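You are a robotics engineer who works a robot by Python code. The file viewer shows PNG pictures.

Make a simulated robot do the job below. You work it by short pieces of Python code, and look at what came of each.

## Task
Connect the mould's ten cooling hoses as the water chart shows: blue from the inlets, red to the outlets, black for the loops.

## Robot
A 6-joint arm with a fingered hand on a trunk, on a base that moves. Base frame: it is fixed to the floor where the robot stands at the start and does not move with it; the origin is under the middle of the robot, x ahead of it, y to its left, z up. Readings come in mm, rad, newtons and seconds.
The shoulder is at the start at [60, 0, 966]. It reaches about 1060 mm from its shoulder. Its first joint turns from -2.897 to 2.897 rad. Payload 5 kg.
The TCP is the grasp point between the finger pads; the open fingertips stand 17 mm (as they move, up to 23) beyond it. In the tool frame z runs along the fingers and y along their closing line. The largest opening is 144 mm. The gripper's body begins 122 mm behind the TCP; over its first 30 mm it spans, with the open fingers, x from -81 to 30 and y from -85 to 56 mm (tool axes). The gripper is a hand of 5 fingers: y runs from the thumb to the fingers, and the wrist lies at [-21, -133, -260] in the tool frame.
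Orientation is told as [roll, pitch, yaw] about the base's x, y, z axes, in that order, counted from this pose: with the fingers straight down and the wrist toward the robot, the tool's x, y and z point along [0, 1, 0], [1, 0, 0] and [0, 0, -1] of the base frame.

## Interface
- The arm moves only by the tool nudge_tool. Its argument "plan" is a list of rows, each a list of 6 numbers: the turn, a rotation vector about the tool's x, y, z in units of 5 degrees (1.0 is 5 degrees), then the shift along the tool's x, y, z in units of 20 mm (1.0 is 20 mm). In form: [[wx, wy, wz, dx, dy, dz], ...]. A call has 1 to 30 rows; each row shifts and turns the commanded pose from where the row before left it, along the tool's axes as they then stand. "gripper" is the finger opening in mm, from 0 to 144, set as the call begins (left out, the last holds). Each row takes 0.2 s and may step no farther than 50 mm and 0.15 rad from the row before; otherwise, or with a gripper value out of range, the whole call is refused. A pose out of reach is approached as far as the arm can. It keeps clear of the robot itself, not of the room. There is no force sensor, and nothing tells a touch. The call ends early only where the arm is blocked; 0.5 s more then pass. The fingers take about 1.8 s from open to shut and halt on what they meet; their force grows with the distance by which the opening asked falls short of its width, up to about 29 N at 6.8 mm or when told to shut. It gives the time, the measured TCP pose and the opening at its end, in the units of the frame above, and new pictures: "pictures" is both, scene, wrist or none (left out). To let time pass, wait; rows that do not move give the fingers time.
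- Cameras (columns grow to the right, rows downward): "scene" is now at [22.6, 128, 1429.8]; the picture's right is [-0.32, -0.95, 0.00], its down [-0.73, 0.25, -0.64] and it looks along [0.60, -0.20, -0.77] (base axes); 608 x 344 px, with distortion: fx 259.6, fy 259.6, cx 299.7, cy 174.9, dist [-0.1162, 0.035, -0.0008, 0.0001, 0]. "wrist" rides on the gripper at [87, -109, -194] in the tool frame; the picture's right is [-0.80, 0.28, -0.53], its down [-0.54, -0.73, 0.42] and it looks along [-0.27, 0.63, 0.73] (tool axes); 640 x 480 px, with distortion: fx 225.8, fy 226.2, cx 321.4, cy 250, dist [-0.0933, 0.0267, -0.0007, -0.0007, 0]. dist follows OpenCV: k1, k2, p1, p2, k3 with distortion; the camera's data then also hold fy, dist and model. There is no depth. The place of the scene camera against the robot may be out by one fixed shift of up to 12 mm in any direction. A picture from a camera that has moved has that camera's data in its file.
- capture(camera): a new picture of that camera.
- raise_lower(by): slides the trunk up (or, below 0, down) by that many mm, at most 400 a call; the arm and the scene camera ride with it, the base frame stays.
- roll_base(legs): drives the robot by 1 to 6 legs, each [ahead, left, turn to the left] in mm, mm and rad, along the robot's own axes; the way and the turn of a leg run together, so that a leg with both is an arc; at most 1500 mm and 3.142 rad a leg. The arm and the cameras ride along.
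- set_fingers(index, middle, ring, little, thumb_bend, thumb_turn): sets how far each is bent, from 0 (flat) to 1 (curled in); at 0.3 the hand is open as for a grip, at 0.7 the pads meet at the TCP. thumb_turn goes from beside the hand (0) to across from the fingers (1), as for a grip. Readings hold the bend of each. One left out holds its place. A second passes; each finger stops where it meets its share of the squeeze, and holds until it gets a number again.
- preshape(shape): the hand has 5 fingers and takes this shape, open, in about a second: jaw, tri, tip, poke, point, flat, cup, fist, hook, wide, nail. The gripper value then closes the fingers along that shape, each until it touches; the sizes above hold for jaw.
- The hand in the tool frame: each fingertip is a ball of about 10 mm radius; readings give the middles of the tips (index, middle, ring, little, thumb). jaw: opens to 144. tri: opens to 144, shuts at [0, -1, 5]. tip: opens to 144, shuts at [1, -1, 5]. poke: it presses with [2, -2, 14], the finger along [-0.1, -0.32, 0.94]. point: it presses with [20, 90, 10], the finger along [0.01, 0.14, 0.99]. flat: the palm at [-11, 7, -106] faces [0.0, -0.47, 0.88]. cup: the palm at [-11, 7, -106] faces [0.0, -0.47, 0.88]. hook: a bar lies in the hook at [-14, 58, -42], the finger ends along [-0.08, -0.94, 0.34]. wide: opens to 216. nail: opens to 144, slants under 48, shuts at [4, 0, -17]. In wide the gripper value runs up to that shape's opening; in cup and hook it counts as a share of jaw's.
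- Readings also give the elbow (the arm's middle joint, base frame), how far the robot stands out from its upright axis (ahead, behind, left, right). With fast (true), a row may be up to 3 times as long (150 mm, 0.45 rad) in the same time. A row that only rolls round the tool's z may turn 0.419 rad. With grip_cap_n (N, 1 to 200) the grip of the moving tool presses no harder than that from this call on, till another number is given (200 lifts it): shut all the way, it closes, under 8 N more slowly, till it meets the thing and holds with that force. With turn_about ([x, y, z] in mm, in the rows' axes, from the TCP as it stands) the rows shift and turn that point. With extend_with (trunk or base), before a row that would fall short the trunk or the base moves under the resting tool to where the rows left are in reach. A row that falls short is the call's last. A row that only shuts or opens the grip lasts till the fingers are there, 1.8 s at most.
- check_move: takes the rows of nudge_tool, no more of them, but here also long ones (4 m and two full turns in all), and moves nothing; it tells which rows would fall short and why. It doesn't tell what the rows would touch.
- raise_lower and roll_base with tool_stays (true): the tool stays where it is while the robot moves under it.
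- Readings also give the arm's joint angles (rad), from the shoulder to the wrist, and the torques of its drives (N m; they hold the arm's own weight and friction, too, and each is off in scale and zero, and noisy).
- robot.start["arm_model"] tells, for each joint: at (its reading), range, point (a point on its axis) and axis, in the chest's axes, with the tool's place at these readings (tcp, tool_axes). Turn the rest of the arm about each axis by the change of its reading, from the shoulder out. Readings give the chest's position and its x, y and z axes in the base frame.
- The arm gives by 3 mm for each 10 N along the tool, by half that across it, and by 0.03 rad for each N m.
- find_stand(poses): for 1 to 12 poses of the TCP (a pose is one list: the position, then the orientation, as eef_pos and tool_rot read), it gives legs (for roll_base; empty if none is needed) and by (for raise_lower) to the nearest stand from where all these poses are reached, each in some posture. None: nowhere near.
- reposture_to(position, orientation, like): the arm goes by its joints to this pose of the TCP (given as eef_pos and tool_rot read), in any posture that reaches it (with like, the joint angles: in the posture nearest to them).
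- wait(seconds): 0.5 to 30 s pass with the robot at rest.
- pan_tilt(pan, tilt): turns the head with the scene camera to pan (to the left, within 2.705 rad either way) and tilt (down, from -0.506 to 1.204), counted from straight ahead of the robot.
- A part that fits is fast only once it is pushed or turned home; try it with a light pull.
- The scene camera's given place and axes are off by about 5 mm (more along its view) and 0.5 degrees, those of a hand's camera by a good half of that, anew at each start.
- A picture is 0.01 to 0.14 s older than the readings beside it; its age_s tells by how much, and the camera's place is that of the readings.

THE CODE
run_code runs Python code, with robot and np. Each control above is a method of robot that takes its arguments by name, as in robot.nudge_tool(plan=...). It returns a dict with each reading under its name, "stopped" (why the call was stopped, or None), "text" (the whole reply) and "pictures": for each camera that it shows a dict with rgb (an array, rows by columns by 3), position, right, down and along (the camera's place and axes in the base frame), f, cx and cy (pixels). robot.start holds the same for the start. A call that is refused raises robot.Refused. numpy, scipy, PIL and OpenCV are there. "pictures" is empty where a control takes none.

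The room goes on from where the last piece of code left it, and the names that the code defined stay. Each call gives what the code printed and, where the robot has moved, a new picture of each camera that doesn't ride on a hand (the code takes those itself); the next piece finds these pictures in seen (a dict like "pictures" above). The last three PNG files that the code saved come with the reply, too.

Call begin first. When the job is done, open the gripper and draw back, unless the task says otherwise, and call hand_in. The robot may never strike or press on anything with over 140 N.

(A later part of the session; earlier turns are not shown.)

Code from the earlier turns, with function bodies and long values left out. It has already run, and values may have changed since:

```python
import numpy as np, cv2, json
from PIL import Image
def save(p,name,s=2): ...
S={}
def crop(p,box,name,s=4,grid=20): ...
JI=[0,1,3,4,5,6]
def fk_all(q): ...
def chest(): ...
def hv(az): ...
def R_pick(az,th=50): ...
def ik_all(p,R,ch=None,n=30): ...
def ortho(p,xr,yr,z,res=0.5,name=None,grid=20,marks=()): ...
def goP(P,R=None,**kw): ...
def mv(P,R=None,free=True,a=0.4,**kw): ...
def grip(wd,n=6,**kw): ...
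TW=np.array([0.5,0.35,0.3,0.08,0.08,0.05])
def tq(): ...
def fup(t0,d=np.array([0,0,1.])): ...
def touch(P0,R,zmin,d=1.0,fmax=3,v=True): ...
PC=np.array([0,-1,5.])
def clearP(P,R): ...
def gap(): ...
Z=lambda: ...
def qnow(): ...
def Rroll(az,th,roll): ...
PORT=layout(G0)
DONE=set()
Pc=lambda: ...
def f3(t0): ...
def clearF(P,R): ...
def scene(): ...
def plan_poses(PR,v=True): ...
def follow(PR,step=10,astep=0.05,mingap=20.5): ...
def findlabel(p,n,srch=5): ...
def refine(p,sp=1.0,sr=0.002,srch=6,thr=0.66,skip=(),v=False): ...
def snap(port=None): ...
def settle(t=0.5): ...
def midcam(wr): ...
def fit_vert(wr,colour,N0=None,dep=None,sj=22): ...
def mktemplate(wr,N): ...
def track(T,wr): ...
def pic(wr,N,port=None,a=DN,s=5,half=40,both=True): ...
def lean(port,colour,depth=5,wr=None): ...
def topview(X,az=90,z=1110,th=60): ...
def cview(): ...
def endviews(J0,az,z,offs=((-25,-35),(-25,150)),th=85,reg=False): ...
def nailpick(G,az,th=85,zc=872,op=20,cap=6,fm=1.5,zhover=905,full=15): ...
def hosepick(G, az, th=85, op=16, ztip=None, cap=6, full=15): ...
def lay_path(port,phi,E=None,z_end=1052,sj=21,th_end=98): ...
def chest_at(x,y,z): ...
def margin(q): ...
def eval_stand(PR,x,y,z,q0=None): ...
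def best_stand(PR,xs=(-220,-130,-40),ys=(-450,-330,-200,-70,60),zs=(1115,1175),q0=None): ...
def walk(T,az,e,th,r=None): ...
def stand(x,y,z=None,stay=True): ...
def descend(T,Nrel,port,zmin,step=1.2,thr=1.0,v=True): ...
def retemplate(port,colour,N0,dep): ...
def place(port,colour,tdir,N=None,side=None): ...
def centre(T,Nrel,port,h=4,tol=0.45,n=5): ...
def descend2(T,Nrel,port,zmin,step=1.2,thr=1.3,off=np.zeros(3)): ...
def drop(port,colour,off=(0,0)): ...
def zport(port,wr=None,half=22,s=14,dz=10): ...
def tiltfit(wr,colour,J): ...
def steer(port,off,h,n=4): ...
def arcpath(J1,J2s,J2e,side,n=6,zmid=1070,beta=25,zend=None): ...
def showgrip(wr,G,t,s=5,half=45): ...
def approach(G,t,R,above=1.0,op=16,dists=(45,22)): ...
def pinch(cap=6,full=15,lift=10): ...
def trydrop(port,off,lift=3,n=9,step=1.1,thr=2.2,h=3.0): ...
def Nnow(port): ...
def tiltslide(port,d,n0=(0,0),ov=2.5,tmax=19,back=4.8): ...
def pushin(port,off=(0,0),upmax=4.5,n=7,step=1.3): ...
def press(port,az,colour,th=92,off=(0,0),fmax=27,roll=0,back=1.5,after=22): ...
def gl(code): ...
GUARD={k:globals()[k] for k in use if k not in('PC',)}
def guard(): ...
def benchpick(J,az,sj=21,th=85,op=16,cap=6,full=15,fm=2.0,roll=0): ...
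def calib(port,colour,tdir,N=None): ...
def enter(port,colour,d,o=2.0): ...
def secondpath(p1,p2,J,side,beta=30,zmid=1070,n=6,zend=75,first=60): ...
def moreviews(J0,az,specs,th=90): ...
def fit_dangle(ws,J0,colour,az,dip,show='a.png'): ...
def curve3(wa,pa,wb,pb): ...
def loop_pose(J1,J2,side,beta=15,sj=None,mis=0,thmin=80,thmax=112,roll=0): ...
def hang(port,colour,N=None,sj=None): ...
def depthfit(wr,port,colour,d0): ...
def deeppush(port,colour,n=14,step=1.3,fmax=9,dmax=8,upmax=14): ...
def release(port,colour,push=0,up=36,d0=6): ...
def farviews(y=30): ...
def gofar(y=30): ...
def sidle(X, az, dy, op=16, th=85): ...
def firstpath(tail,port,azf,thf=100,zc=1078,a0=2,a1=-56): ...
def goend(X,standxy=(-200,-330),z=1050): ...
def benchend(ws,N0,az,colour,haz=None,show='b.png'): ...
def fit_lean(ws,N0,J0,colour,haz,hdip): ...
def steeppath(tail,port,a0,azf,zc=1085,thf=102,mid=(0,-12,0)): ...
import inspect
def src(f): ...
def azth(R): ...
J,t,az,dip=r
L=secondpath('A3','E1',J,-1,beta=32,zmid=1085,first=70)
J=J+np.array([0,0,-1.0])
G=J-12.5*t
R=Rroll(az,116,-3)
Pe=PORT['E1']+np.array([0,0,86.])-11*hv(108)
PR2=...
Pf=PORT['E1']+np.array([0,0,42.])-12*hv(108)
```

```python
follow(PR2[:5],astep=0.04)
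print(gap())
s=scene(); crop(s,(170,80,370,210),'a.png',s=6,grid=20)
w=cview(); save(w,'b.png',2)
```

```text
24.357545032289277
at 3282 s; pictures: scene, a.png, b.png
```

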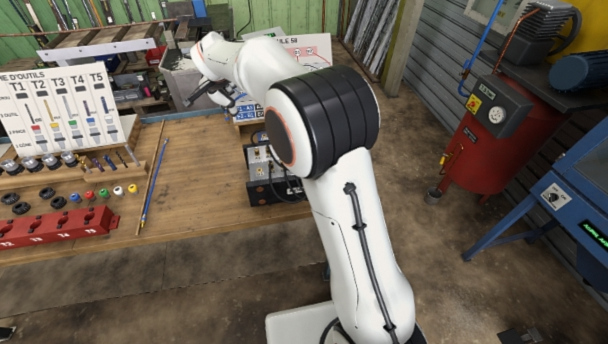

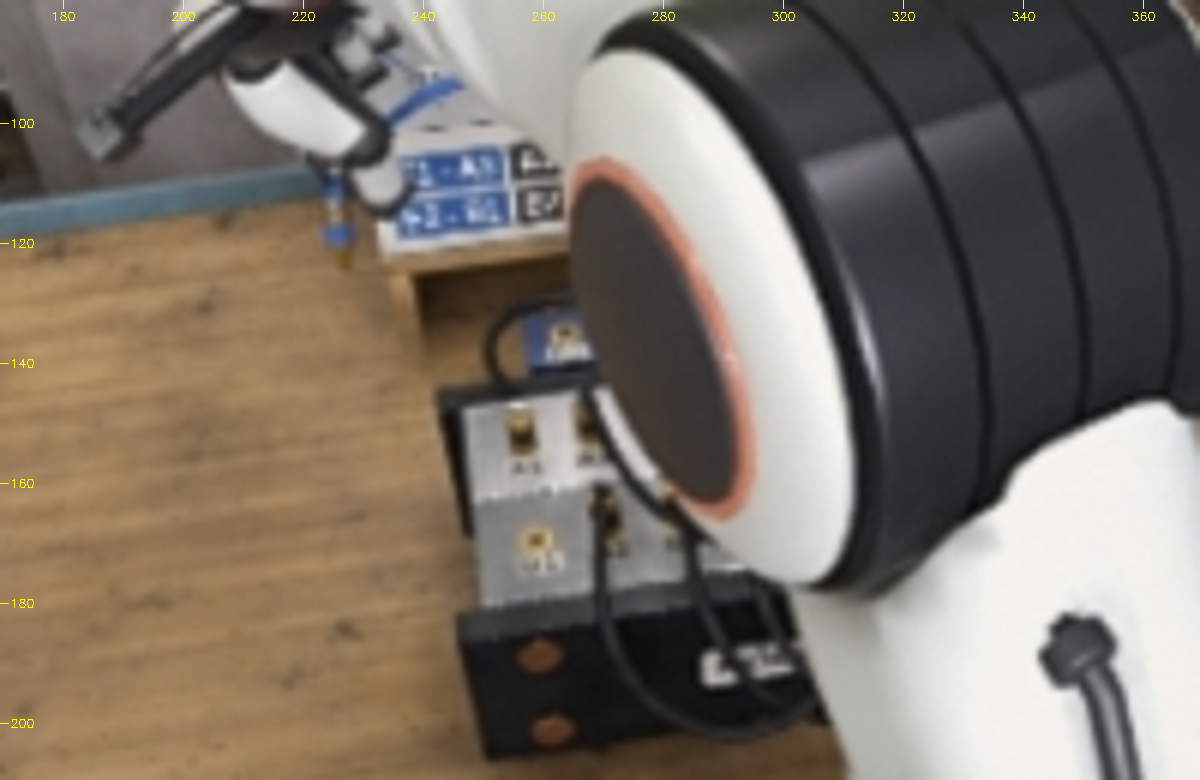

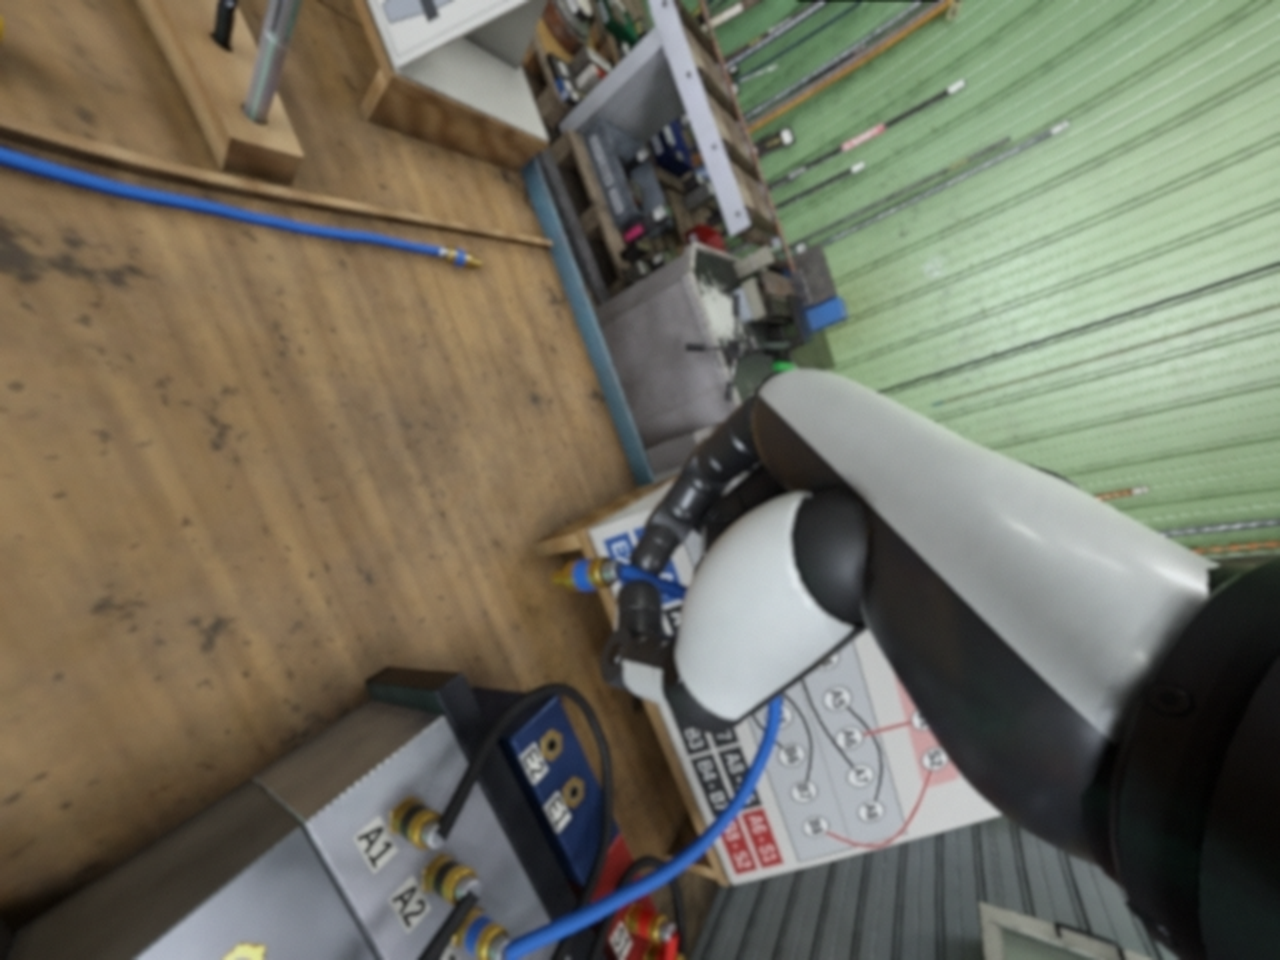

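```python
follow(PR2[5:],astep=0.04)
settle(3)
w=cview(); save(w,'a.png',2)
N=hang('E1','blue')
```

```text
marks 6 nose [ 0.3   0.4  30.55] e 0.18 swivel-tips [-2.91  9.08 -7.59] tilt [0.06 0.55 0.  ] cam [-142.09   85.22  226.83] gap 24.4
at 3295 s; pictures: scene, a.png, b.png
```

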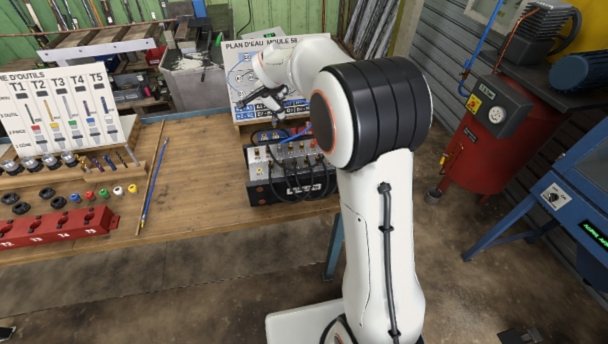

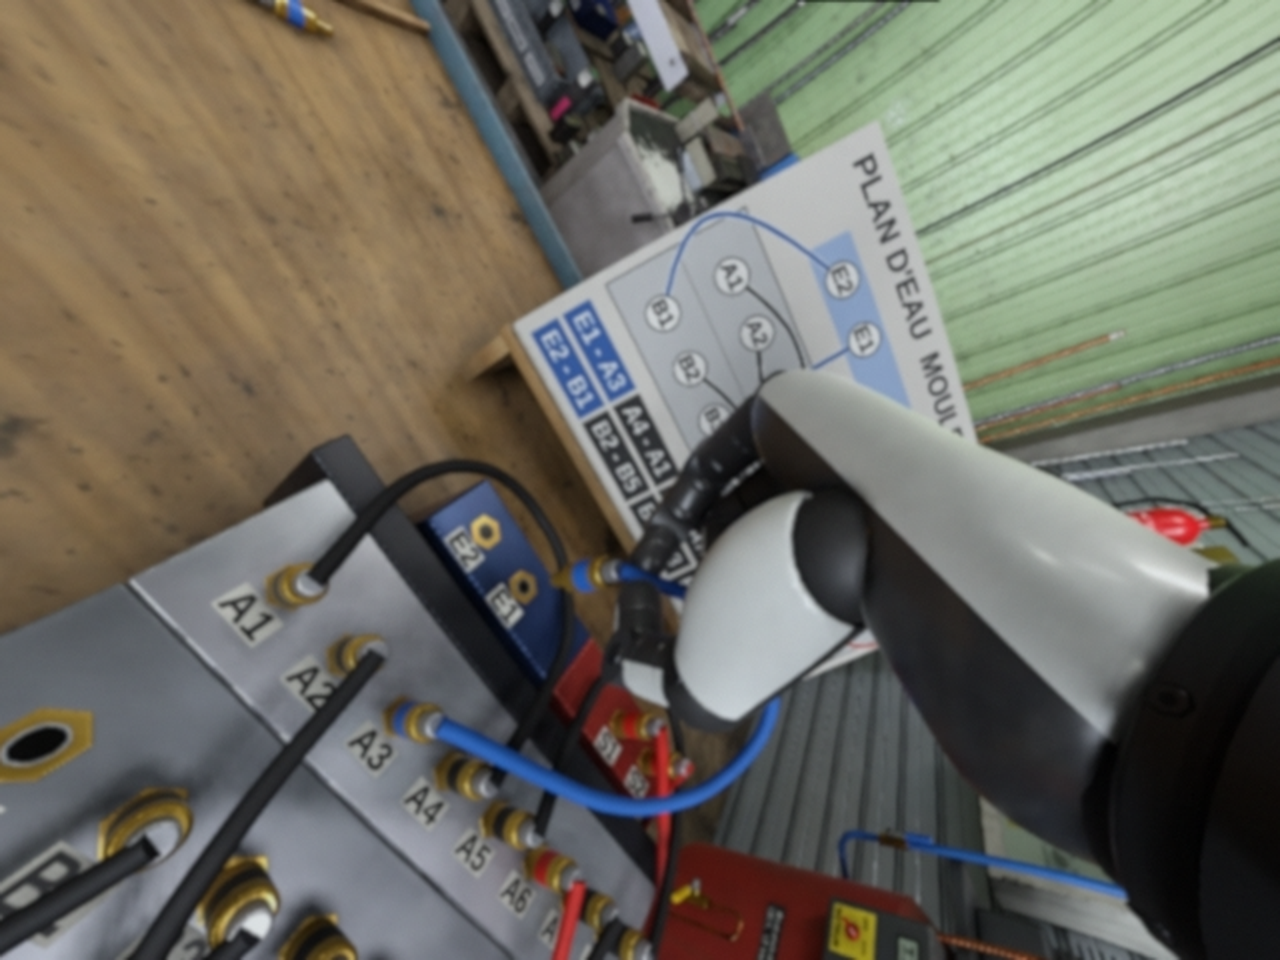

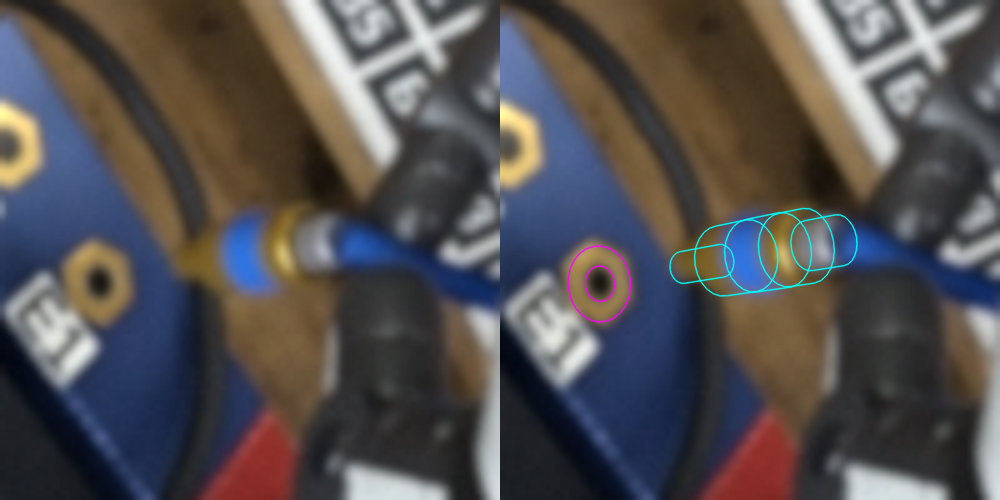

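```python
calib('E1','blue',(8,9),N)
dep=enter('E1','blue',(0.86,-0.51),o=1.4)
print(dep)
```

```text
marks 5 at [7.96 8.4  7.65] e 0.20 swivel-tips [-2.64  8.29 -7.98] gap 24.4
   6.4:-0.3/-0.1 5.4:-0.1/-0.1 3.9:-0.4/-0.0 4.0:-0.3/-0.3 2.6:-0.2/-0.1 1.3:-0.3/-0.2 0.1:-0.2/-0.2 -1.5:-0.3/-0.2 -2.3:0.0/-0.1 -2.5:0.5/-0.0 -3.5:1.0/-0.0
touch at -2.2
steer [ 6.28 10.13  3.47] 0
steer [ 1.81 -0.19  3.24] 3
   1.9:-0.1/0.6 0.2:0.2/0.0 -1.1:0.2/0.1 -1.8:-0.0/0.1 -2.9:0.2/0.2 -3.5:0.5/0.1 -4.7:1.0/-0.1 -5.4:1.1/0.0 -6.1:1.5/-0.0 -6.9:1.7/-0.0
E1 first depth 5.4 xy [ 0.81 -0.84]
5.416587196325553
at 3324 s; pictures: scene, b.png
```

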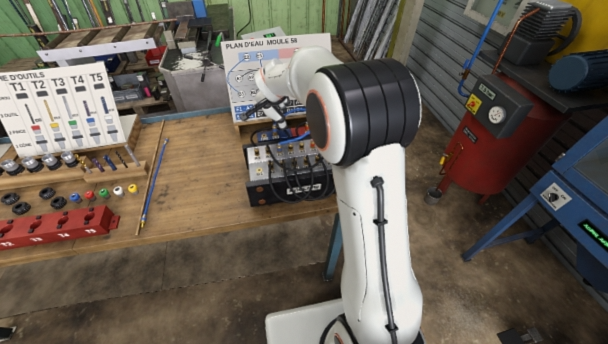

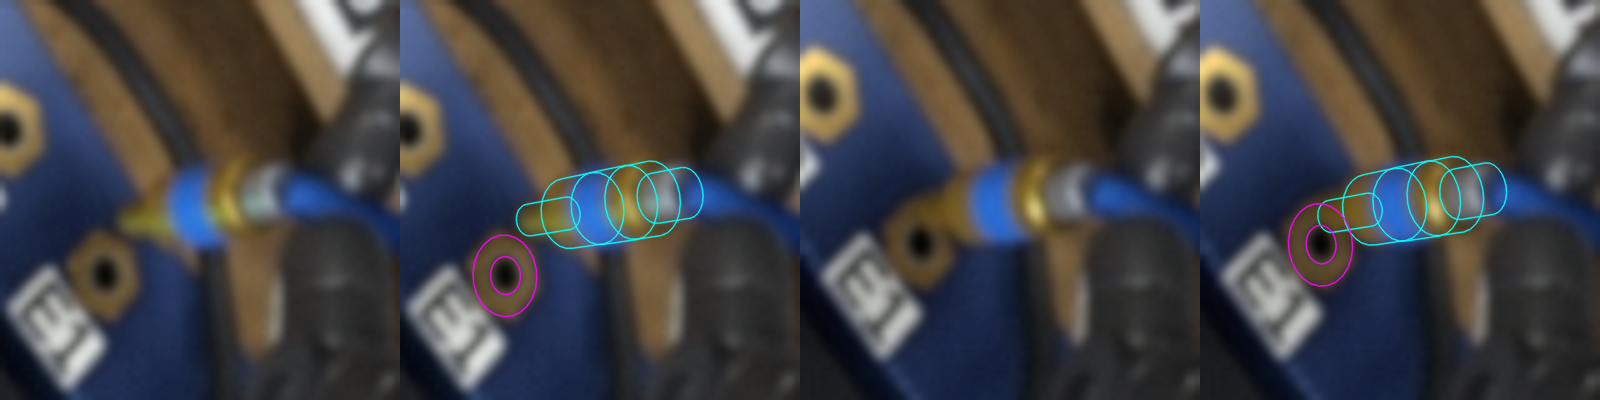

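```python
r=deeppush('E1','blue',n=14,fmax=9,dmax=8.5)
print(r)
```

```text
N [ 0.51 -0.54 -7.71] depth 5.3 ac 0.5 e 0.23 tips [  4.19 -10.31  46.02] F [-0.3  0.2  1.1] gap 25.6
N [ 0.1   0.18 -8.96] depth 8.1 ac 0.1 e 0.25 tips [ 3.51 -9.43 44.4 ] F [-0.4  0.4 -0.9] gap 25.6
N [ 0.65  0.13 -9.73] depth 8.1 ac -0.0 e 0.24 tips [ 3.94 -9.58 43.58] F [-0.9  0.3  1.8] gap 25.6
N [  0.58  -0.18 -10.13] depth 8.3 ac 0.1 e 0.24 tips [ 3.85 -9.74 43.04] F [-1.3  0.8  2.5] gap 25.6
N [ -0.31   0.57 -11.41] depth 9.5 ac -0.4 e 0.24 tips [ 3.22 -9.01 42.06] F [-0.3  0.5  2.3] gap 25.6
9.516591415181127
at 3327 s; pictures: scene, a.png
```

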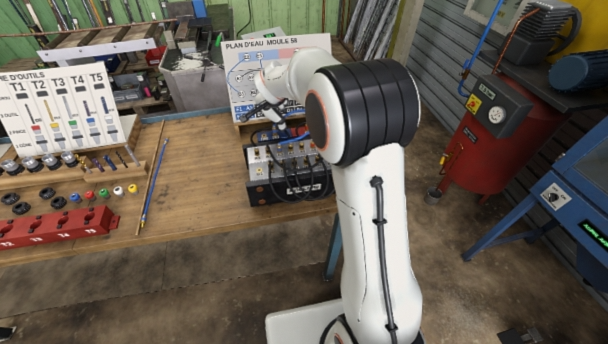

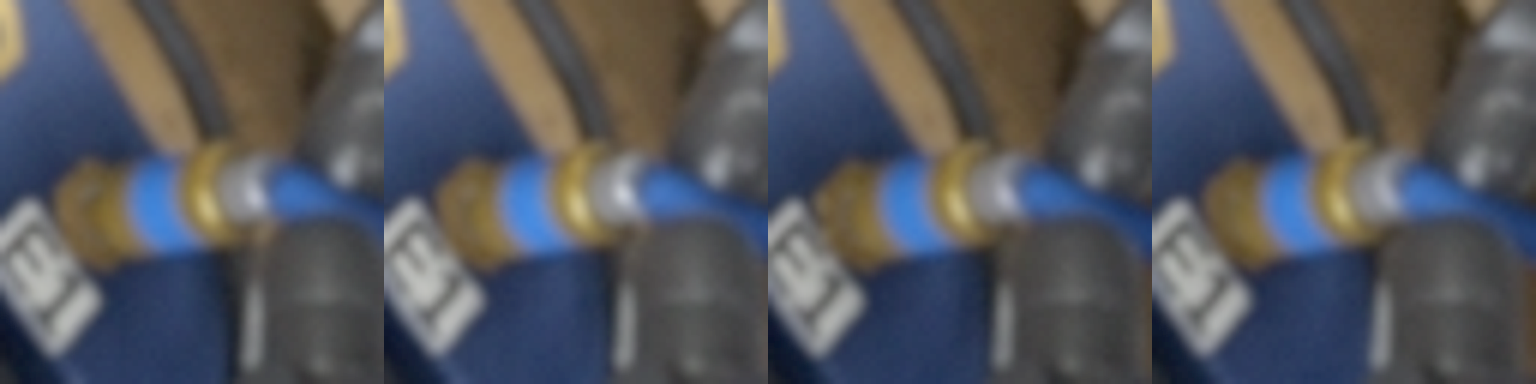

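```python
r=deeppush('E1','blue',n=3,fmax=7,dmax=11)
print(r)
```

```text
N [  0.85  -0.25 -12.65] depth 8.9 ac -1.0 e 0.24 tips [ 3.94 -9.37 40.69] F [-0.2  0.4  0.4] gap 24.9
N [  0.34  -0.67 -13.91] depth 9.4 ac -0.5 e 0.25 tips [  3.55 -10.09  39.5 ] F [-0.8  0.8  1.3] gap 25.0
N [  0.77  -0.18 -15.09] depth 9.5 ac -1.6 e 0.25 tips [ 4.39 -9.37 38.65] F [-0.9  0.1  1. ] gap 24.1
9.46437073503455
at 3330 s; pictures: scene, a.png
```

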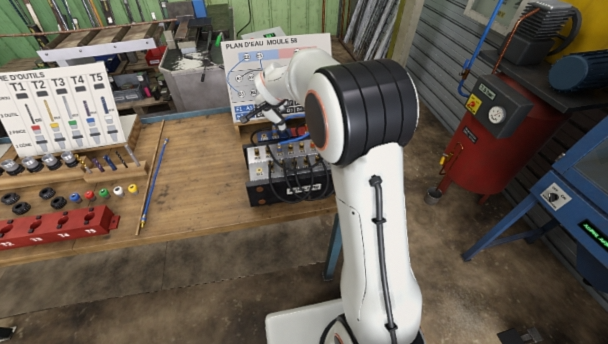

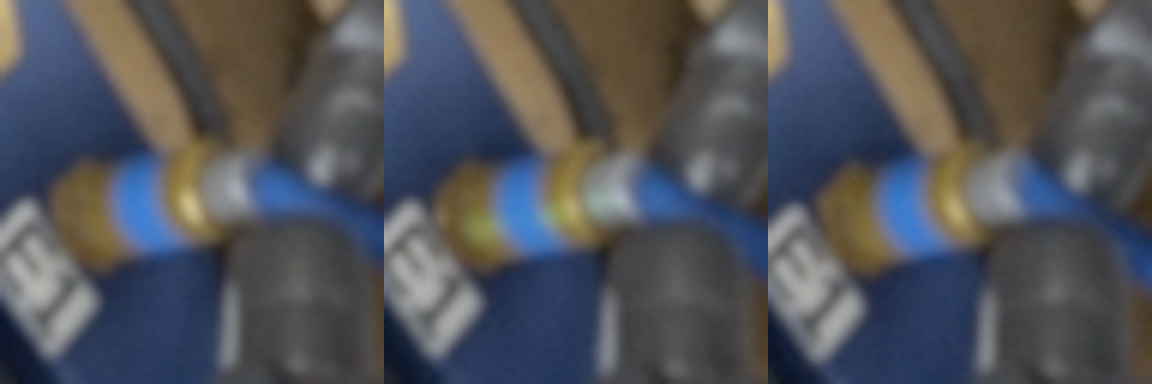

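```python
top=release('E1','blue',push=0,d0=9.4)
print(top)
```

```text
depth/ac/e [ 8.57 -2.35  0.25]
lean: top at [ 2.16  0.68 38.53] e 0.25
[2.16 0.68]
at 3339 s; pictures: scene, a.png
```

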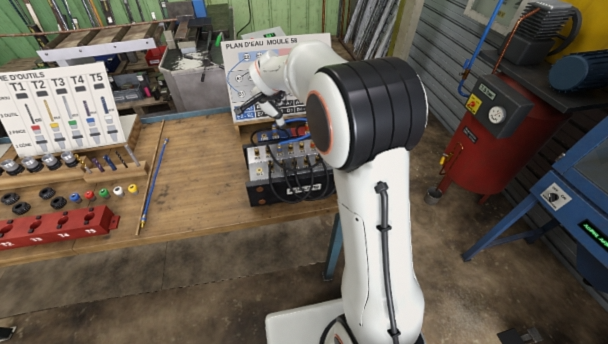

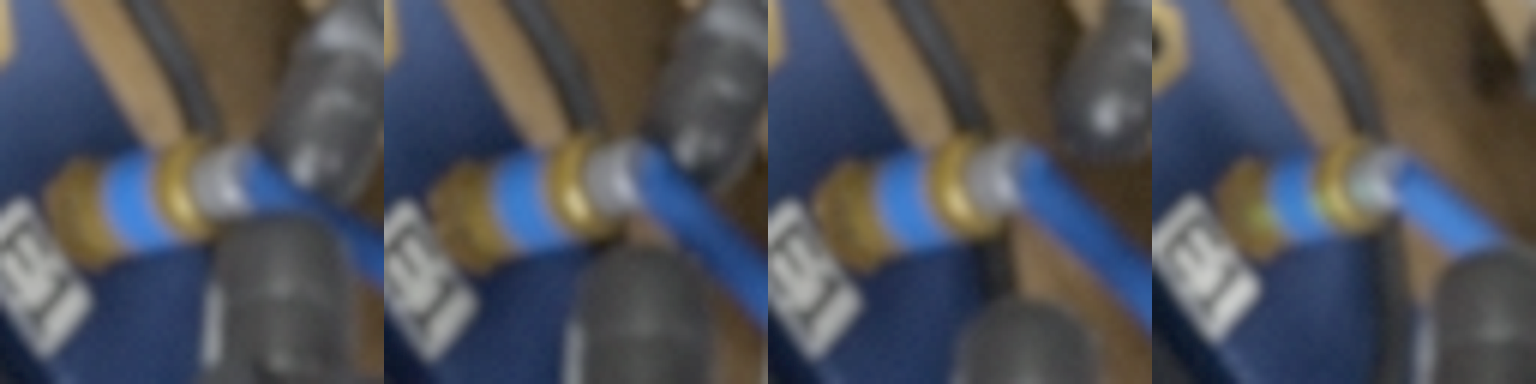

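```python
r=press('E1',105,'blue',off=top*0.6,fmax=30)
print(r)
```

```text
E1 press 59.4/0 56.5/-0 54.4/-1 53.9/1 53.6/3 52.5/5 52.7/7 51.3/10 50.9/10 50.5/13 50.1/14 46.0/12 45.8/15 45.6/18 47.0/21 46.9/23 46.6/24 45.5/29 45.1/32 F [-3.42 -3.22 32.07] xy [ 1.75 -1.52] gap 12.6
E1 depth 14.4 e 0.22
14.446736481700857
at 3361 s; pictures: scene, a.png
```

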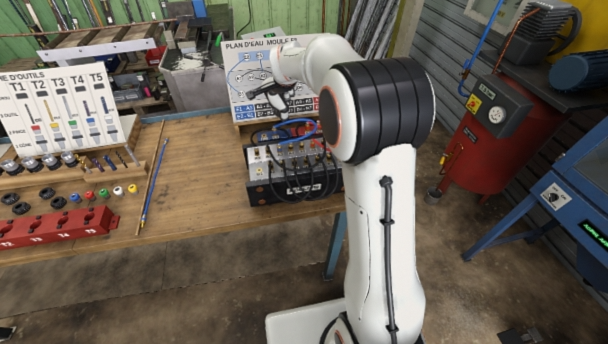

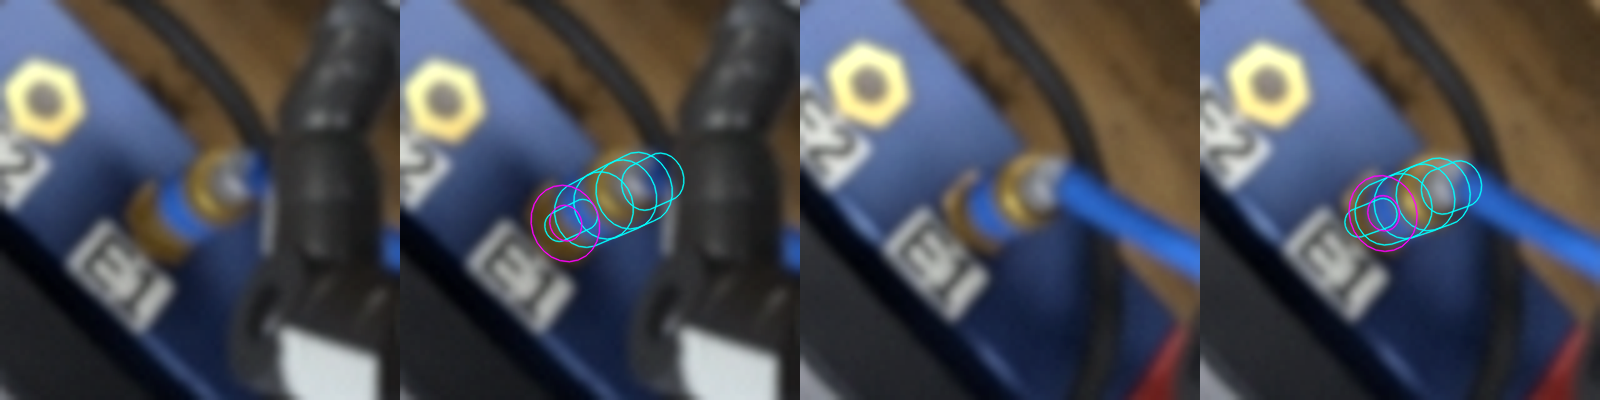

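```python
DONE.add('E1')
mv(Pc()+[-10,10,75],R_pick(100,92))
print([ (j['range']) for j in robot.start['arm_model']['joints']] if 'joints' in robot.start['arm_model'] else robot.start['arm_model'])
S['sj']=12.5
Jt=np.array([380,120,869.5])
for side in (1,-1):
    L=secondpath('B1','E2',Jt,side,beta=28,zmid=1085,first=70)
    for l in L: print(side,l[0],azth(l[1]))
L=secondpath('B1','E2',Jt,1,beta=28,zmid=1085,first=70)
PRt=[(Jt+[0,-10,7],R_pick(93,114))]+[l[:2] for l in L[:-1]]+[(L[-1][0],R_pick(-92,108)),(L[-1][0]-[0,0,40],R_pick(-92,108)),(L[-1][0]-[0,0,40],R_pick(-92,92))]
print(best_stand(PRt,xs=(-220,-130,-40),ys=(-200,-70,60,190),zs=(1115,1175)))
```

```text
{'at': [0.64333, -0.14521, 0.0, 1.49749, -0.05166, 1.50831, -1.09938], 'range': [[-2.86234, 2.86234], [-1.46608, 2.05949], [0.0, 0.0], [0.03491, 2.56563], [-2.86234, 2.86234], [-2.86234, 2.86234], [-3.00197, 3.00197]], 'point': [[59.7, 0.1, -171.4], [59.6, 0.1, 0.3], [47.3, 9.3, 105.3], [49.5, 7.6, 355.9], [145.2, -64.2, 422.7], [363.1, -227.6, 483.3], [405.3, -227.6, 427.4]], 'axis': [[0.0004, -0.0001, -1.0], [0.5998, 0.8001, 0.0002], [0.0, 0.0, 0.0], [0.5998, 0.8001, 0.0002], [0.781, -0.5855, 0.2172], [0.9171, 0.3933, 0.0652], [0.6022, -0.0001, -0.7984]], 'slides': [False, False, False, False, False, False, False], 'tcp': [496.6, -206.3, 223.1], 'tool_axes': [[0.0, 1.0, -0.0001], [1.0, 0.0, 0.0005], [0.0005, -0.0001, -1.0]]}
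1 [377.76 111.93 976.33] (np.float64(74.5), np.float64(112.0), np.float64(0.0))
1 [ 375.54  109.32 1074.83] (np.float64(67.3), np.float64(108.1), np.float64(0.0))
1 [ 455.91   82.52 1087.91] (np.float64(34.4), np.float64(98.8), np.float64(0.0))
1 [ 520.66   35.11 1088.63] (np.float64(9.6), np.float64(102.2), np.float64(0.0))
1 [ 563.6   -25.37 1089.22] (np.float64(-14.2), np.float64(105.1), np.float64(0.0))
1 [ 583.15  -90.56 1089.72] (np.float64(-37.5), np.float64(107.5), np.float64(0.0))
1 [ 580.65 -152.44 1090.16] (np.float64(-60.1), np.float64(109.7), np.float64(-0.0))
1 [ 561.67 -204.6  1052.76] (np.float64(-90.8), np.float64(112.0), np.float64(-0.0))
-1 [383.16 112.24 976.33] (np.float64(112.2), np.float64(112.0), np.float64(0.0))
-1 [ 385.67  109.91 1074.83] (np.float64(119.3), np.float64(108.1), np.float64(0.0))
-1 [ 471.58   78.58 1087.91] (np.float64(117.3), np.float64(98.8), np.float64(0.0))
-1 [ 536.05   25.65 1088.63] (np.float64(107.2), np.float64(102.2), np.float64(0.0))
-1 [ 576.32  -40.02 1089.22] (np.float64(96.2), np.float64(105.1), np.float64(0.0))
-1 [ 591.26 -109.19 1089.72] (np.float64(84.5), np.float64(107.5), np.float64(0.0))
-1 [ 582.87 -173.23 1090.16] (np.float64(72.2), np.float64(109.7), np.float64(0.0))
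-1 [ 557.47 -225.48 1052.76] (np.float64(68.0), np.float64(112.0), np.float64(0.0))
z 1115 x -220 [-1 -1 -1 -1]
z 1115 x -130 [-1 -1 -1 -1]
z 1115 x -40 [-1 -1 -9 -9]
z 1175 x -220 [-1 -1 -1 -1]
z 1175 x -130 [-1 -1 -1 -1]
z 1175 x -40 [-1 -1 -9 -9]
(-1, -40, -70, 1175)
at 3362 s; pictures: scene
```

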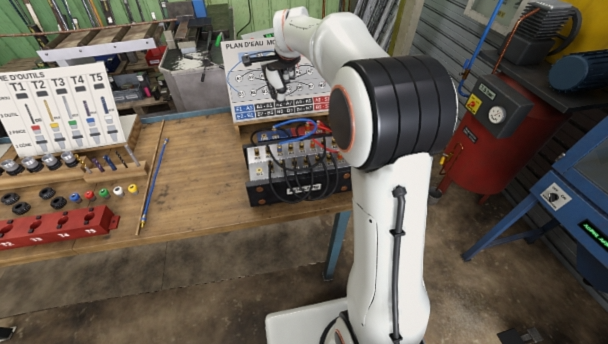

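```python
print(src(best_stand))
for nm,sub in (('pick+3',PRt[:4]),('to -60',PRt[:8]),('end only',PRt[7:]),('mid-end',PRt[3:])):
    print(nm); print(best_stand(sub,xs=(-130,-40,40),ys=(-200,-70,60,190),zs=(1115,1230)))
```

```text
build_list0 =>out 
 zs get_iter for_iterto L8 =>z 
 xs get_iter for_iterto L7 =>x 
 ys get_iter y swap2 build_list0 swap2 get_iter for_iterto L4 =>y eval_stand + NULL PR, x y, z q0 call5 0 binary_subscr list_append2 jump_backwardto L3 end_for =>row =>y print + NULL 'z' z 'x' x np round + NULL|self row 2 call2 call5 out zip + NULL row, ys call2 get_iter m y swap3 build_list0 swap2 get_iter for_iterto L6 unpack_sequence2 =>m, y m, x y, z build_tuple4 list_append2 jump_backwardto L5 end_for swap3 =>y =>m += =>out jump_backwardto L2 
 end_for jump_backwardto L1 
 end_for 
 max + NULL out call1 return_value 
 swap2 
 swap2 =>y reraise0 
 swap2 
 swap3 =>y =>m reraise0
pick+3
z 1115 x -130 [ 0.54  0.24  0.05 -0.02]
z 1115 x -40 [ 0.37  0.04 -9.   -9.  ]
z 1115 x 40 [ 0.26 -9.   -9.   -9.  ]
z 1230 x -130 [0.59 0.3  0.11 0.04]
z 1230 x -40 [ 0.42  0.11 -9.   -9.  ]
z 1230 x 40 [ 0.31 -0.02 -9.   -9.  ]
(np.float64(0.5881448415257327), -130, -200, 1230)
to -60
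z 1115 x -130 [-1 -1 -1 -1]
z 1115 x -40 [-1 -1 -9 -9]
z 1115 x 40 [ 0.09 -9.   -9.   -9.  ]
z 1230 x -130 [-1 -1 -1 -1]
z 1230 x -40 [ 0.23  0.11 -9.   -9.  ]
z 1230 x 40 [ 0.31 -0.02 -9.   -9.  ]
(np.float64(0.3119154198271401), 40, -200, 1230)
end only
z 1115 x -130 [-9 -9 -9 -9]
z 1115 x -40 [-9 -9 -9 -9]
z 1115 x 40 [ 0.09  0.14  0.05 -9.  ]
z 1230 x -130 [-9 -9 -9 -9]
z 1230 x -40 [ 0.23  0.26  0.   -9.  ]
z 1230 x 40 [0.44 0.62 0.56 0.1 ]
(np.float64(0.6156975274393237), 40, -70, 1230)
mid-end
z 1115 x -130 [-1 -1 -1 -1]
z 1115 x -40 [-1 -1 -1 -1]
z 1115 x 40 [ 0.09  0.14  0.   -1.  ]
z 1230 x -130 [-1 -1 -1 -1]
z 1230 x -40 [ 0.23  0.26  0.   -1.  ]
z 1230 x 40 [ 0.44  0.27  0.06 -0.03]
(np.float64(0.43810164683677666), 40, -200, 1230)
at 3362 s; pictures: none, as the robot has not moved
```

```python
print(best_stand(PRt,xs=(-80,-40,0),ys=(-260,-200,-130,-70),zs=(1230,1280,1330)))
print(robot.start['text'][:1500])
```

```text
z 1230 x -80 [-1 -1 -1 -1]
z 1230 x -40 [0.13 0.23 0.24 0.11]
z 1230 x 0 [0.4  0.36 0.18 0.04]
z 1280 x -80 [-1.    0.02  0.09  0.06]
z 1280 x -40 [0.35 0.42 0.3  0.17]
z 1280 x 0 [0.36 0.41 0.23 0.09]
z 1330 x -80 [-1.    0.24  0.29  0.25]
z 1330 x -40 [0.39 0.45 0.31 0.17]
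z 1330 x 0 [0.33 0.4  0.24 0.09]
(np.float64(0.45449993824859325), -40, -200, 1330)
time_s: 0.0
eef_pos: [498.3, -207.0, 1189.0]
tool_rot: [-0.001, 0.001, 0.001]
grip_width: 143.6
shape: jaw
bend: [0.3, 0.3, 0.3, 0.3, 0.3, 0.97]
fingertips: [[8.7, 81.3, 5.3], [-16.8, 82.1, 6.1], [-38.4, 82.8, -0.3], [-61.8, 80.3, -26.2], [-0.1, -83.1, 2.9]]
joint angles: [0.644, -0.145, 0.0, 1.497, -0.052, 1.508, -1.1]
joint torques: [-0.08, -15.22, 0.93, -17.98, 1.51, -0.99, 0.03]
elbow: [51.1, 6.2, 1322.2]
trunk travel left (down, up): [-375.0, 215.0]
robot x, y, heading: [0.8, 1.2, 0.002]
stands out: [605.0, 319.0, 319.0, 319.0]
chest position: [0.2, -0.0, 965.7]
chest axes: [[1.0, 0.0, -0.0004], [0.0, 1.0, 0.0001], [0.0004, -0.0001, 1.0]]
head pan, tilt: [-0.325, 0.88]
at 3362 s; pictures: none, as the robot has not moved
```

```python
Lr=secondpath('B1','E2',Jt,-1,beta=30,zmid=1085,first=70)
PRr=[(Jt+[0,-10,7],R_pick(93,114))]+[l[:2] for l in Lr[:-1]]+[(Lr[-1][0],R_pick(75,110)),(Lr[-1][0]-[0,0,40],R_pick(75,110)),(Lr[-1][0]-[0,0,40],R_pick(75,92))]
print('right'); print(best_stand(PRr,xs=(-220,-130),ys=(-330,-200),zs=(1115,1175)))
PRl=PRt[:6]+[(np.array([578,-90,1080.]),R_pick(-35,102)),(np.array([575,-152,1075.]),R_pick(-58,103)),(Lr[-1][0]*0+[560,-204,1052],R_pick(-82,104)),(np.array([560,-204,1012.]),R_pick(-82,104)),(np.array([560,-214,1012.]),R_pick(-82,92))]
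print('left'); print(best_stand(PRl,xs=(-70,-40),ys=(-260,-200,-130,-70),zs=(1140,1175)))
```

```text
right
z 1115 x -220 [0.55 0.51]
z 1115 x -130 [0.58 0.32]
z 1175 x -220 [0.66 0.58]
z 1175 x -130 [0.62 0.38]
(np.float64(0.6585070099793814), -220, -330, 1175)
left
z 1140 x -70 [-1 -1 -1 -1]
z 1140 x -40 [-1.    0.05  0.14  0.05]
z 1175 x -70 [-1.   -1.    0.1   0.08]
z 1175 x -40 [0.16 0.26 0.2  0.06]
(np.float64(0.2590592599749484), -40, -200, 1175)
at 3362 s; pictures: none, as the robot has not moved
```

```python
mv(np.array([540,-230,1140.]),R_pick(65,88),astep=0.1)
mv(np.array([520,-220,1140.]),R_pick(30,85),astep=0.1)
stand(-120,-170,1112)
mv(np.array([590,-20,1100.]),R_pick(10,85),astep=0.1)
stand(-40,-30,1112)
grip(16,n=5,grip_cap_n=15)
ws=[]
for P,R_ in ((np.array([650,110,1000.]),R_pick(0,85)),(np.array([660,130,1010.]),R_pick(25,80))):
    assert clearP(P,R_)[0][0]>30
    mv(P,R_,astep=0.1); ws.append(cview())
Image.fromarray(np.hstack([ortho(w,(620,800),(90,290),868,0.3) for w in ws])).save('a.png')
```

```text
stand [-119.6, -168.4, -0.002] [-119.3, -167.9, 1111.6] [-0.09  0.08  1.78 -0.99  1.19  1.13]
stand [-39.0, -35.7, 0.0] [-39.7, -30.7, 1110.9] [-0.26  0.23  1.69 -1.13  1.51  1.48]
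at 3383 s; pictures: scene, a.png
```

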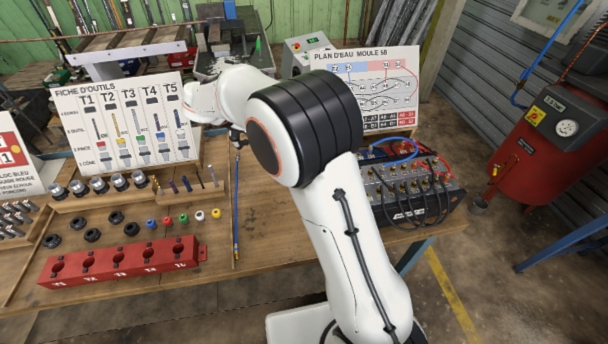

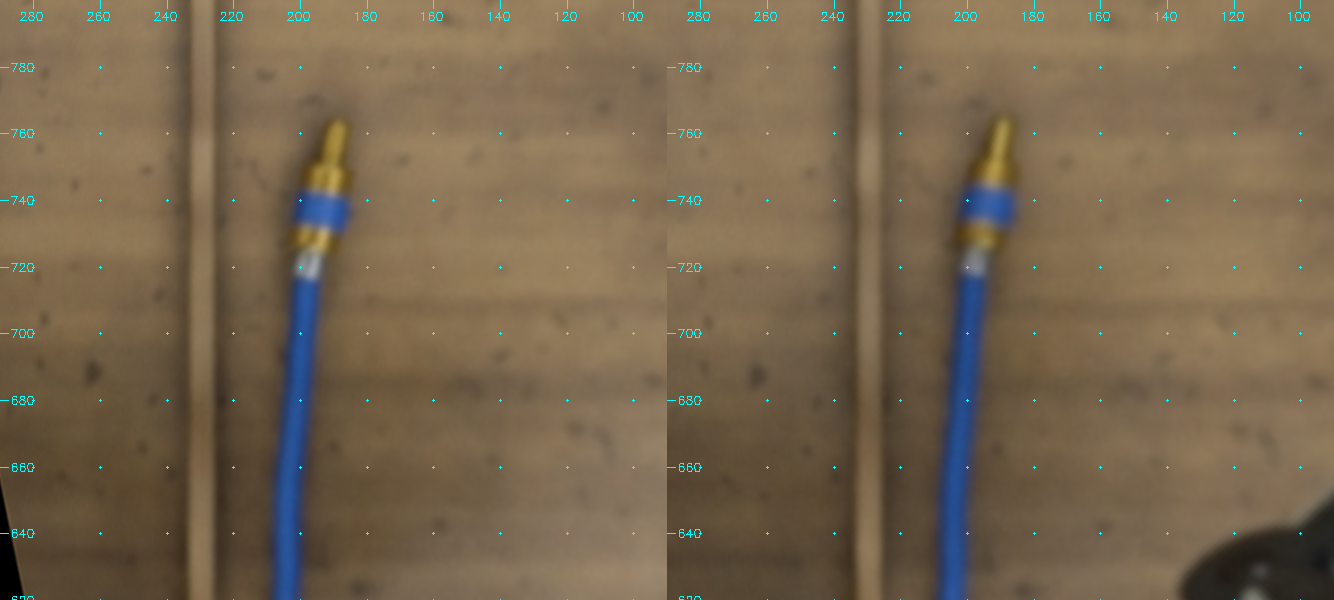

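```python
J=np.array([717.5,198,869.5])
R=Rroll(-6,94,5); c=clearP(np.array([700.5,199.7,872.]),R); print(c); assert c[0][0]>18
for z in (900,930,960,1000): print(z,clearP(np.array([700.5,199.7,z]),R)[0])
P=np.array([695,170,990.]); print(clearP(P,R)); mv(P,R,astep=0.08)
benchpick(J,-6,sj=17,th=94,op=13,full=0,roll=5)
```

```text
((25.4, 'tchart', 'cam'), array([-0.46,  1.35,  0.37, -1.23,  2.22,  1.31]), np.float64(0.0))
900 (25.1, 'tchart', 'cam')
930 (27.7, 'tchart', 'cam')
960 (32.6, 'tchart', 'cam')
1000 (42.1, 'tchart', 'cam')
((66.7, 'tchart', 'cam'), array([-0.43,  1.12,  0.51, -1.33,  2.34,  1.16]), np.float64(0.0))
Traceback (most recent call last):
  File "code331", line 5, in <module>
    benchpick(J,-6,sj=17,th=94,op=13,full=0,roll=5)
    ~~~~~~~~~^^^^^^^^^^^^^^^^^^^^^^^^^^^^^^^^^^^^^^
  File "code159", line 6, in benchpick
    L=touch(P+[0,0,zc+5],R,zc-4,fmax=fm,v=True)
  File "code25", line 12, in touch
    z-=d;goP([P0[0],P0[1],z],R,quiet=True);f=fup(t0);L.append((z,pin()[2],f))
                                             ~~~^^^^
  File "code25", line 8, in fup
    j=Jt()@d/TW; return float(-(j@((tq()-t0)/TW))/(j@j))
      ~~^^
TypeError: 'numpy.ndarray' object is not callable
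at 3391 s; pictures: scene
```

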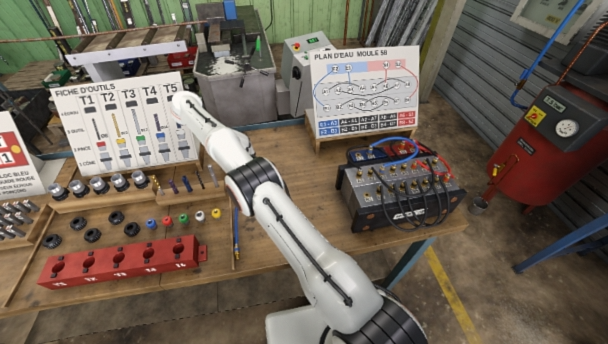

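```python
print(src(guard)); 
for f in (fup,f3,tq,touch): print(f.__name__,src(f),'\n')
import gc,types
c=[o for o in gc.get_objects() if isinstance(o,types.FunctionType) and o.__name__=='Jt']; print(c)
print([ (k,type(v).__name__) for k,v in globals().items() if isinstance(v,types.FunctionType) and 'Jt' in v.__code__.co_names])
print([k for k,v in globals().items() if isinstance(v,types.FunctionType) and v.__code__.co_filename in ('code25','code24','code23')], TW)
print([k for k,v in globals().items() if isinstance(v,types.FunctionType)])
```

```text
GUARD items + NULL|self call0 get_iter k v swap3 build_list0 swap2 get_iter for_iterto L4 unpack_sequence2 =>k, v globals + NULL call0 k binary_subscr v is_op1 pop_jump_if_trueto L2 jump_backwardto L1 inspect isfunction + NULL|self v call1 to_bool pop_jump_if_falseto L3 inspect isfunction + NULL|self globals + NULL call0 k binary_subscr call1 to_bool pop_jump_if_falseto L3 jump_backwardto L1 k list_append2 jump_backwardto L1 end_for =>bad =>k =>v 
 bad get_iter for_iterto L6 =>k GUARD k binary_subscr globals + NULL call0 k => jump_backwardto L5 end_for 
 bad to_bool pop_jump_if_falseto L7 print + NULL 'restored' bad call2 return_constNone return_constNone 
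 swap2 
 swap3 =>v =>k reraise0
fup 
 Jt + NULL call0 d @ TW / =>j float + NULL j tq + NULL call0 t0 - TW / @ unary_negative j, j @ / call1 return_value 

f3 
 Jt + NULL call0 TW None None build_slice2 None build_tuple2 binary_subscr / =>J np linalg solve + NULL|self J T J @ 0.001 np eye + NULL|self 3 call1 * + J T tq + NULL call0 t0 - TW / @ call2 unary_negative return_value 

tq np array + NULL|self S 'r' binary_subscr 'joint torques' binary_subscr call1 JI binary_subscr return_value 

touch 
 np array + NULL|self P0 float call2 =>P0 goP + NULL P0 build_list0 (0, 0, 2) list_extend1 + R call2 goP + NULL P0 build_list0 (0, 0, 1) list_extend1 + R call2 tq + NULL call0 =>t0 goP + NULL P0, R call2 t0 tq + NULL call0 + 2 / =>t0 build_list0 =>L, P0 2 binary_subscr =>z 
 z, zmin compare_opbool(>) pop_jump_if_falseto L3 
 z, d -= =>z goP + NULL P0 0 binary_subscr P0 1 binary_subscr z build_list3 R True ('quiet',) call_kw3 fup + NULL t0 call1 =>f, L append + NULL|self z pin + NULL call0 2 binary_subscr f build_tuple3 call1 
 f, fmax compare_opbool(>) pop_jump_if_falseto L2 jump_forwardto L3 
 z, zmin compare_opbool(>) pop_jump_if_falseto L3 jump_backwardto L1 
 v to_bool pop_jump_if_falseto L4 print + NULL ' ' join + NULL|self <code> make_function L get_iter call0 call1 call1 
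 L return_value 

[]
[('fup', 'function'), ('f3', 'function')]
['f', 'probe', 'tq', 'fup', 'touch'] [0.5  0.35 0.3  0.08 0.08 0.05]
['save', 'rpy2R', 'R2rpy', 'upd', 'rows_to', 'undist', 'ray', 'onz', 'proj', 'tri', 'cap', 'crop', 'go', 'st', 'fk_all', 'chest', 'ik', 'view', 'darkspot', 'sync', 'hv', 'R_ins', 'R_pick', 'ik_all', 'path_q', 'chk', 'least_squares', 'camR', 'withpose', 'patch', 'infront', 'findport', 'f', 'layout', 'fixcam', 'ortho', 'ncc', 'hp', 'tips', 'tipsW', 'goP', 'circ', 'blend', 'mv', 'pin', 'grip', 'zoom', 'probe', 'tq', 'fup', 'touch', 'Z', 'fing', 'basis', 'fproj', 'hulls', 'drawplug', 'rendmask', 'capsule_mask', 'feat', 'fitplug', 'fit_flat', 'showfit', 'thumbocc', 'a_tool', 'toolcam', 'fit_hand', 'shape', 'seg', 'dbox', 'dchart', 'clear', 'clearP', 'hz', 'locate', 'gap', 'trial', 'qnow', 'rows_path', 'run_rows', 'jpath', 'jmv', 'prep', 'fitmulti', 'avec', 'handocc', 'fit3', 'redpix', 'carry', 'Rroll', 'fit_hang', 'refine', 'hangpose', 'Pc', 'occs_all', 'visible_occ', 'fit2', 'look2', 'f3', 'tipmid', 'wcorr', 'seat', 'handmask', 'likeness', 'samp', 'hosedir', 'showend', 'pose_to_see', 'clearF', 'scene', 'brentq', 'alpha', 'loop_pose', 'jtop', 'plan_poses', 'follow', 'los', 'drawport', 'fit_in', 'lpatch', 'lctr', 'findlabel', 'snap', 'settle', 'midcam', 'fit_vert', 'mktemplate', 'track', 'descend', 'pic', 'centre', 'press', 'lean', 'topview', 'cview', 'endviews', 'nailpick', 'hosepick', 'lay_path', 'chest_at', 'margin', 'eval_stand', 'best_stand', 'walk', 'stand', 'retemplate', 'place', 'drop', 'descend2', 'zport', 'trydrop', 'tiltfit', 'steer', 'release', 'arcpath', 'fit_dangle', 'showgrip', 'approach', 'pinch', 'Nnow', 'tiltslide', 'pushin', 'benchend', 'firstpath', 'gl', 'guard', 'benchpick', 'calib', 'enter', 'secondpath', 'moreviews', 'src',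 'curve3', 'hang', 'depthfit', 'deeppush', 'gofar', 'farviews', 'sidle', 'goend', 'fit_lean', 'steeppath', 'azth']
at 3391 s; pictures: none, as the robot has not moved
```

```python
print('Jt' in GUARD, type(GUARD.get('Jt')), list(GUARD.keys())[:40])
print(src(fk_all)); print(src(ik_all)); print(src(qnow)); print(src(chest))
print([ (k,v.__code__.co_filename) for k,v in GUARD.items() if isinstance(v,types.FunctionType) and v.__name__!=k])
```

```text
False <class 'NoneType'> ['R0', 'S', 'robot', 'C', 'KEYS', 'pts', 'JI', 'T0', 'axs', 'at', 'rng', 'V', 'OBS', 'CM_R', 'CM_t', 'DN', 'CT', 'CR', 'TW', 'SEG', 'TT', 'SS', 'BAND', 'PCS', 'HN', 'HR', 'HP', 'BOX', 'PL', 'PORT', 'DONE', 'names', 'PALM', 'FS', 'LH', 'LAB', 'save', 'upd', 'ray', 'onz']

 np eye + NULL|self 4 call1 =>T build_list0 =>P build_list0 =>Ax 
 JI get_iter for_iterto L2 =>j 
 axs j binary_subscr np linalg norm + NULL|self axs j binary_subscr call1 / =>a 
 P append + NULL|self T None 3 build_slice2 None 3 build_slice2 build_tuple2 binary_subscr pts j binary_subscr @ T None 3 build_slice2 3 build_tuple2 binary_subscr + call1 Ax append + NULL|self T None 3 build_slice2 None 3 build_slice2 build_tuple2 binary_subscr a @ call1 
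 Rot from_rotvec + NULL|self a, q j binary_subscr at j binary_subscr - * call1 as_matrix + NULL|self call0 =>Rj np eye + NULL|self 4 call1 =>Tj, Rj Tj None 3 build_slice2 None 3 build_slice2 build_tuple2 => pts j binary_subscr Rj pts j binary_subscr @ - Tj None 3 build_slice2 3 build_tuple2 => T, Tj @ =>T jump_backwardto L1 
 end_for 
 T T0 @ np array + NULL|self P call1 np array + NULL|self Ax call1 build_tuple3 return_value

 make_cellq 
 np random RandomState + NULL|self 0 call1 =>rs build_list0 =>out 
 ch pop_jump_if_not_noneto L1 chest + NULL call0 jump_forwardto L2 ch =>ch 
 np linalg inv + NULL|self ch call1 np r_ p 1 build_tuple2 binary_subscr @ =>pl 
 range + NULL n call1 get_iter for_iterto L6 =>i 
 np array + NULL|self np arctan2 + NULL|self pl 1 binary_subscr pl 0 binary_subscr 60 - call2 unary_negative 0.4 0 1.4 rs uniform + NULL|self -2.8 2.8 call2 rs uniform + NULL|self -2.5 2.5 call2 rs uniform + NULL|self -3 3 call2 build_list7 call1 =>q0 
 ik + NULL p, R q0, ch 40 call5 unpack_sequence2 =>q =>e 
 e 0.002 compare_opbool(<) pop_jump_if_trueto L4 jump_backwardto L3 any + NULL q build_tuple1 <code> make_function set_function_attributeclosure out get_iter call0 call1 to_bool pop_jump_if_falseto L5 jump_backwardto L3 out append + NULL|self q call1 jump_backwardto L3 
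 end_for 
 out return_value
np array + NULL|self S 'r' binary_subscr 'joint angles' binary_subscr float call2 return_value

 S 'r' binary_subscr =>r np eye + NULL|self 4 call1 =>T np array + NULL|self r 'chest axes' binary_subscr call1 T T None 3 build_slice2 None 3 build_slice2 build_tuple2 => r 'chest position' binary_subscr T None 3 build_slice2 3 build_tuple2 => T return_value
[('Z', 'code50')]
at 3391 s; pictures: none, as the robot has not moved
```

```python
def Jt():
    T,Pj,Ax=fk_all(qnow()); ch=chest(); p=T[:3,3]+T[:3,:3]@PC
    return (np.cross(Ax,p-Pj)/1000.)@ch[:3,:3].T
GUARD['Jt']=Jt
q=qnow(); ch=chest(); fd=[]
for j in JI:
    q2=q.copy(); q2[j]+=1e-4; Ta=fk_all(q)[0]; Tb=fk_all(q2)[0]
    fd.append(ch[:3,:3]@((Tb[:3,3]+Tb[:3,:3]@PC)-(Ta[:3,3]+Ta[:3,:3]@PC))/1e-4/1000)
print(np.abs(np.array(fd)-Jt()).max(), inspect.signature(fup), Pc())
goP(Pc()+[0,0,20],step=6,quiet=True)
benchpick(J,-6,sj=17,th=94,op=13,full=0,roll=5)
```

```text
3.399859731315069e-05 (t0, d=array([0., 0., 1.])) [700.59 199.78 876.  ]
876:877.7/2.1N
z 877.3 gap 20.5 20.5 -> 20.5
at 3405 s; pictures: scene, a.png
```

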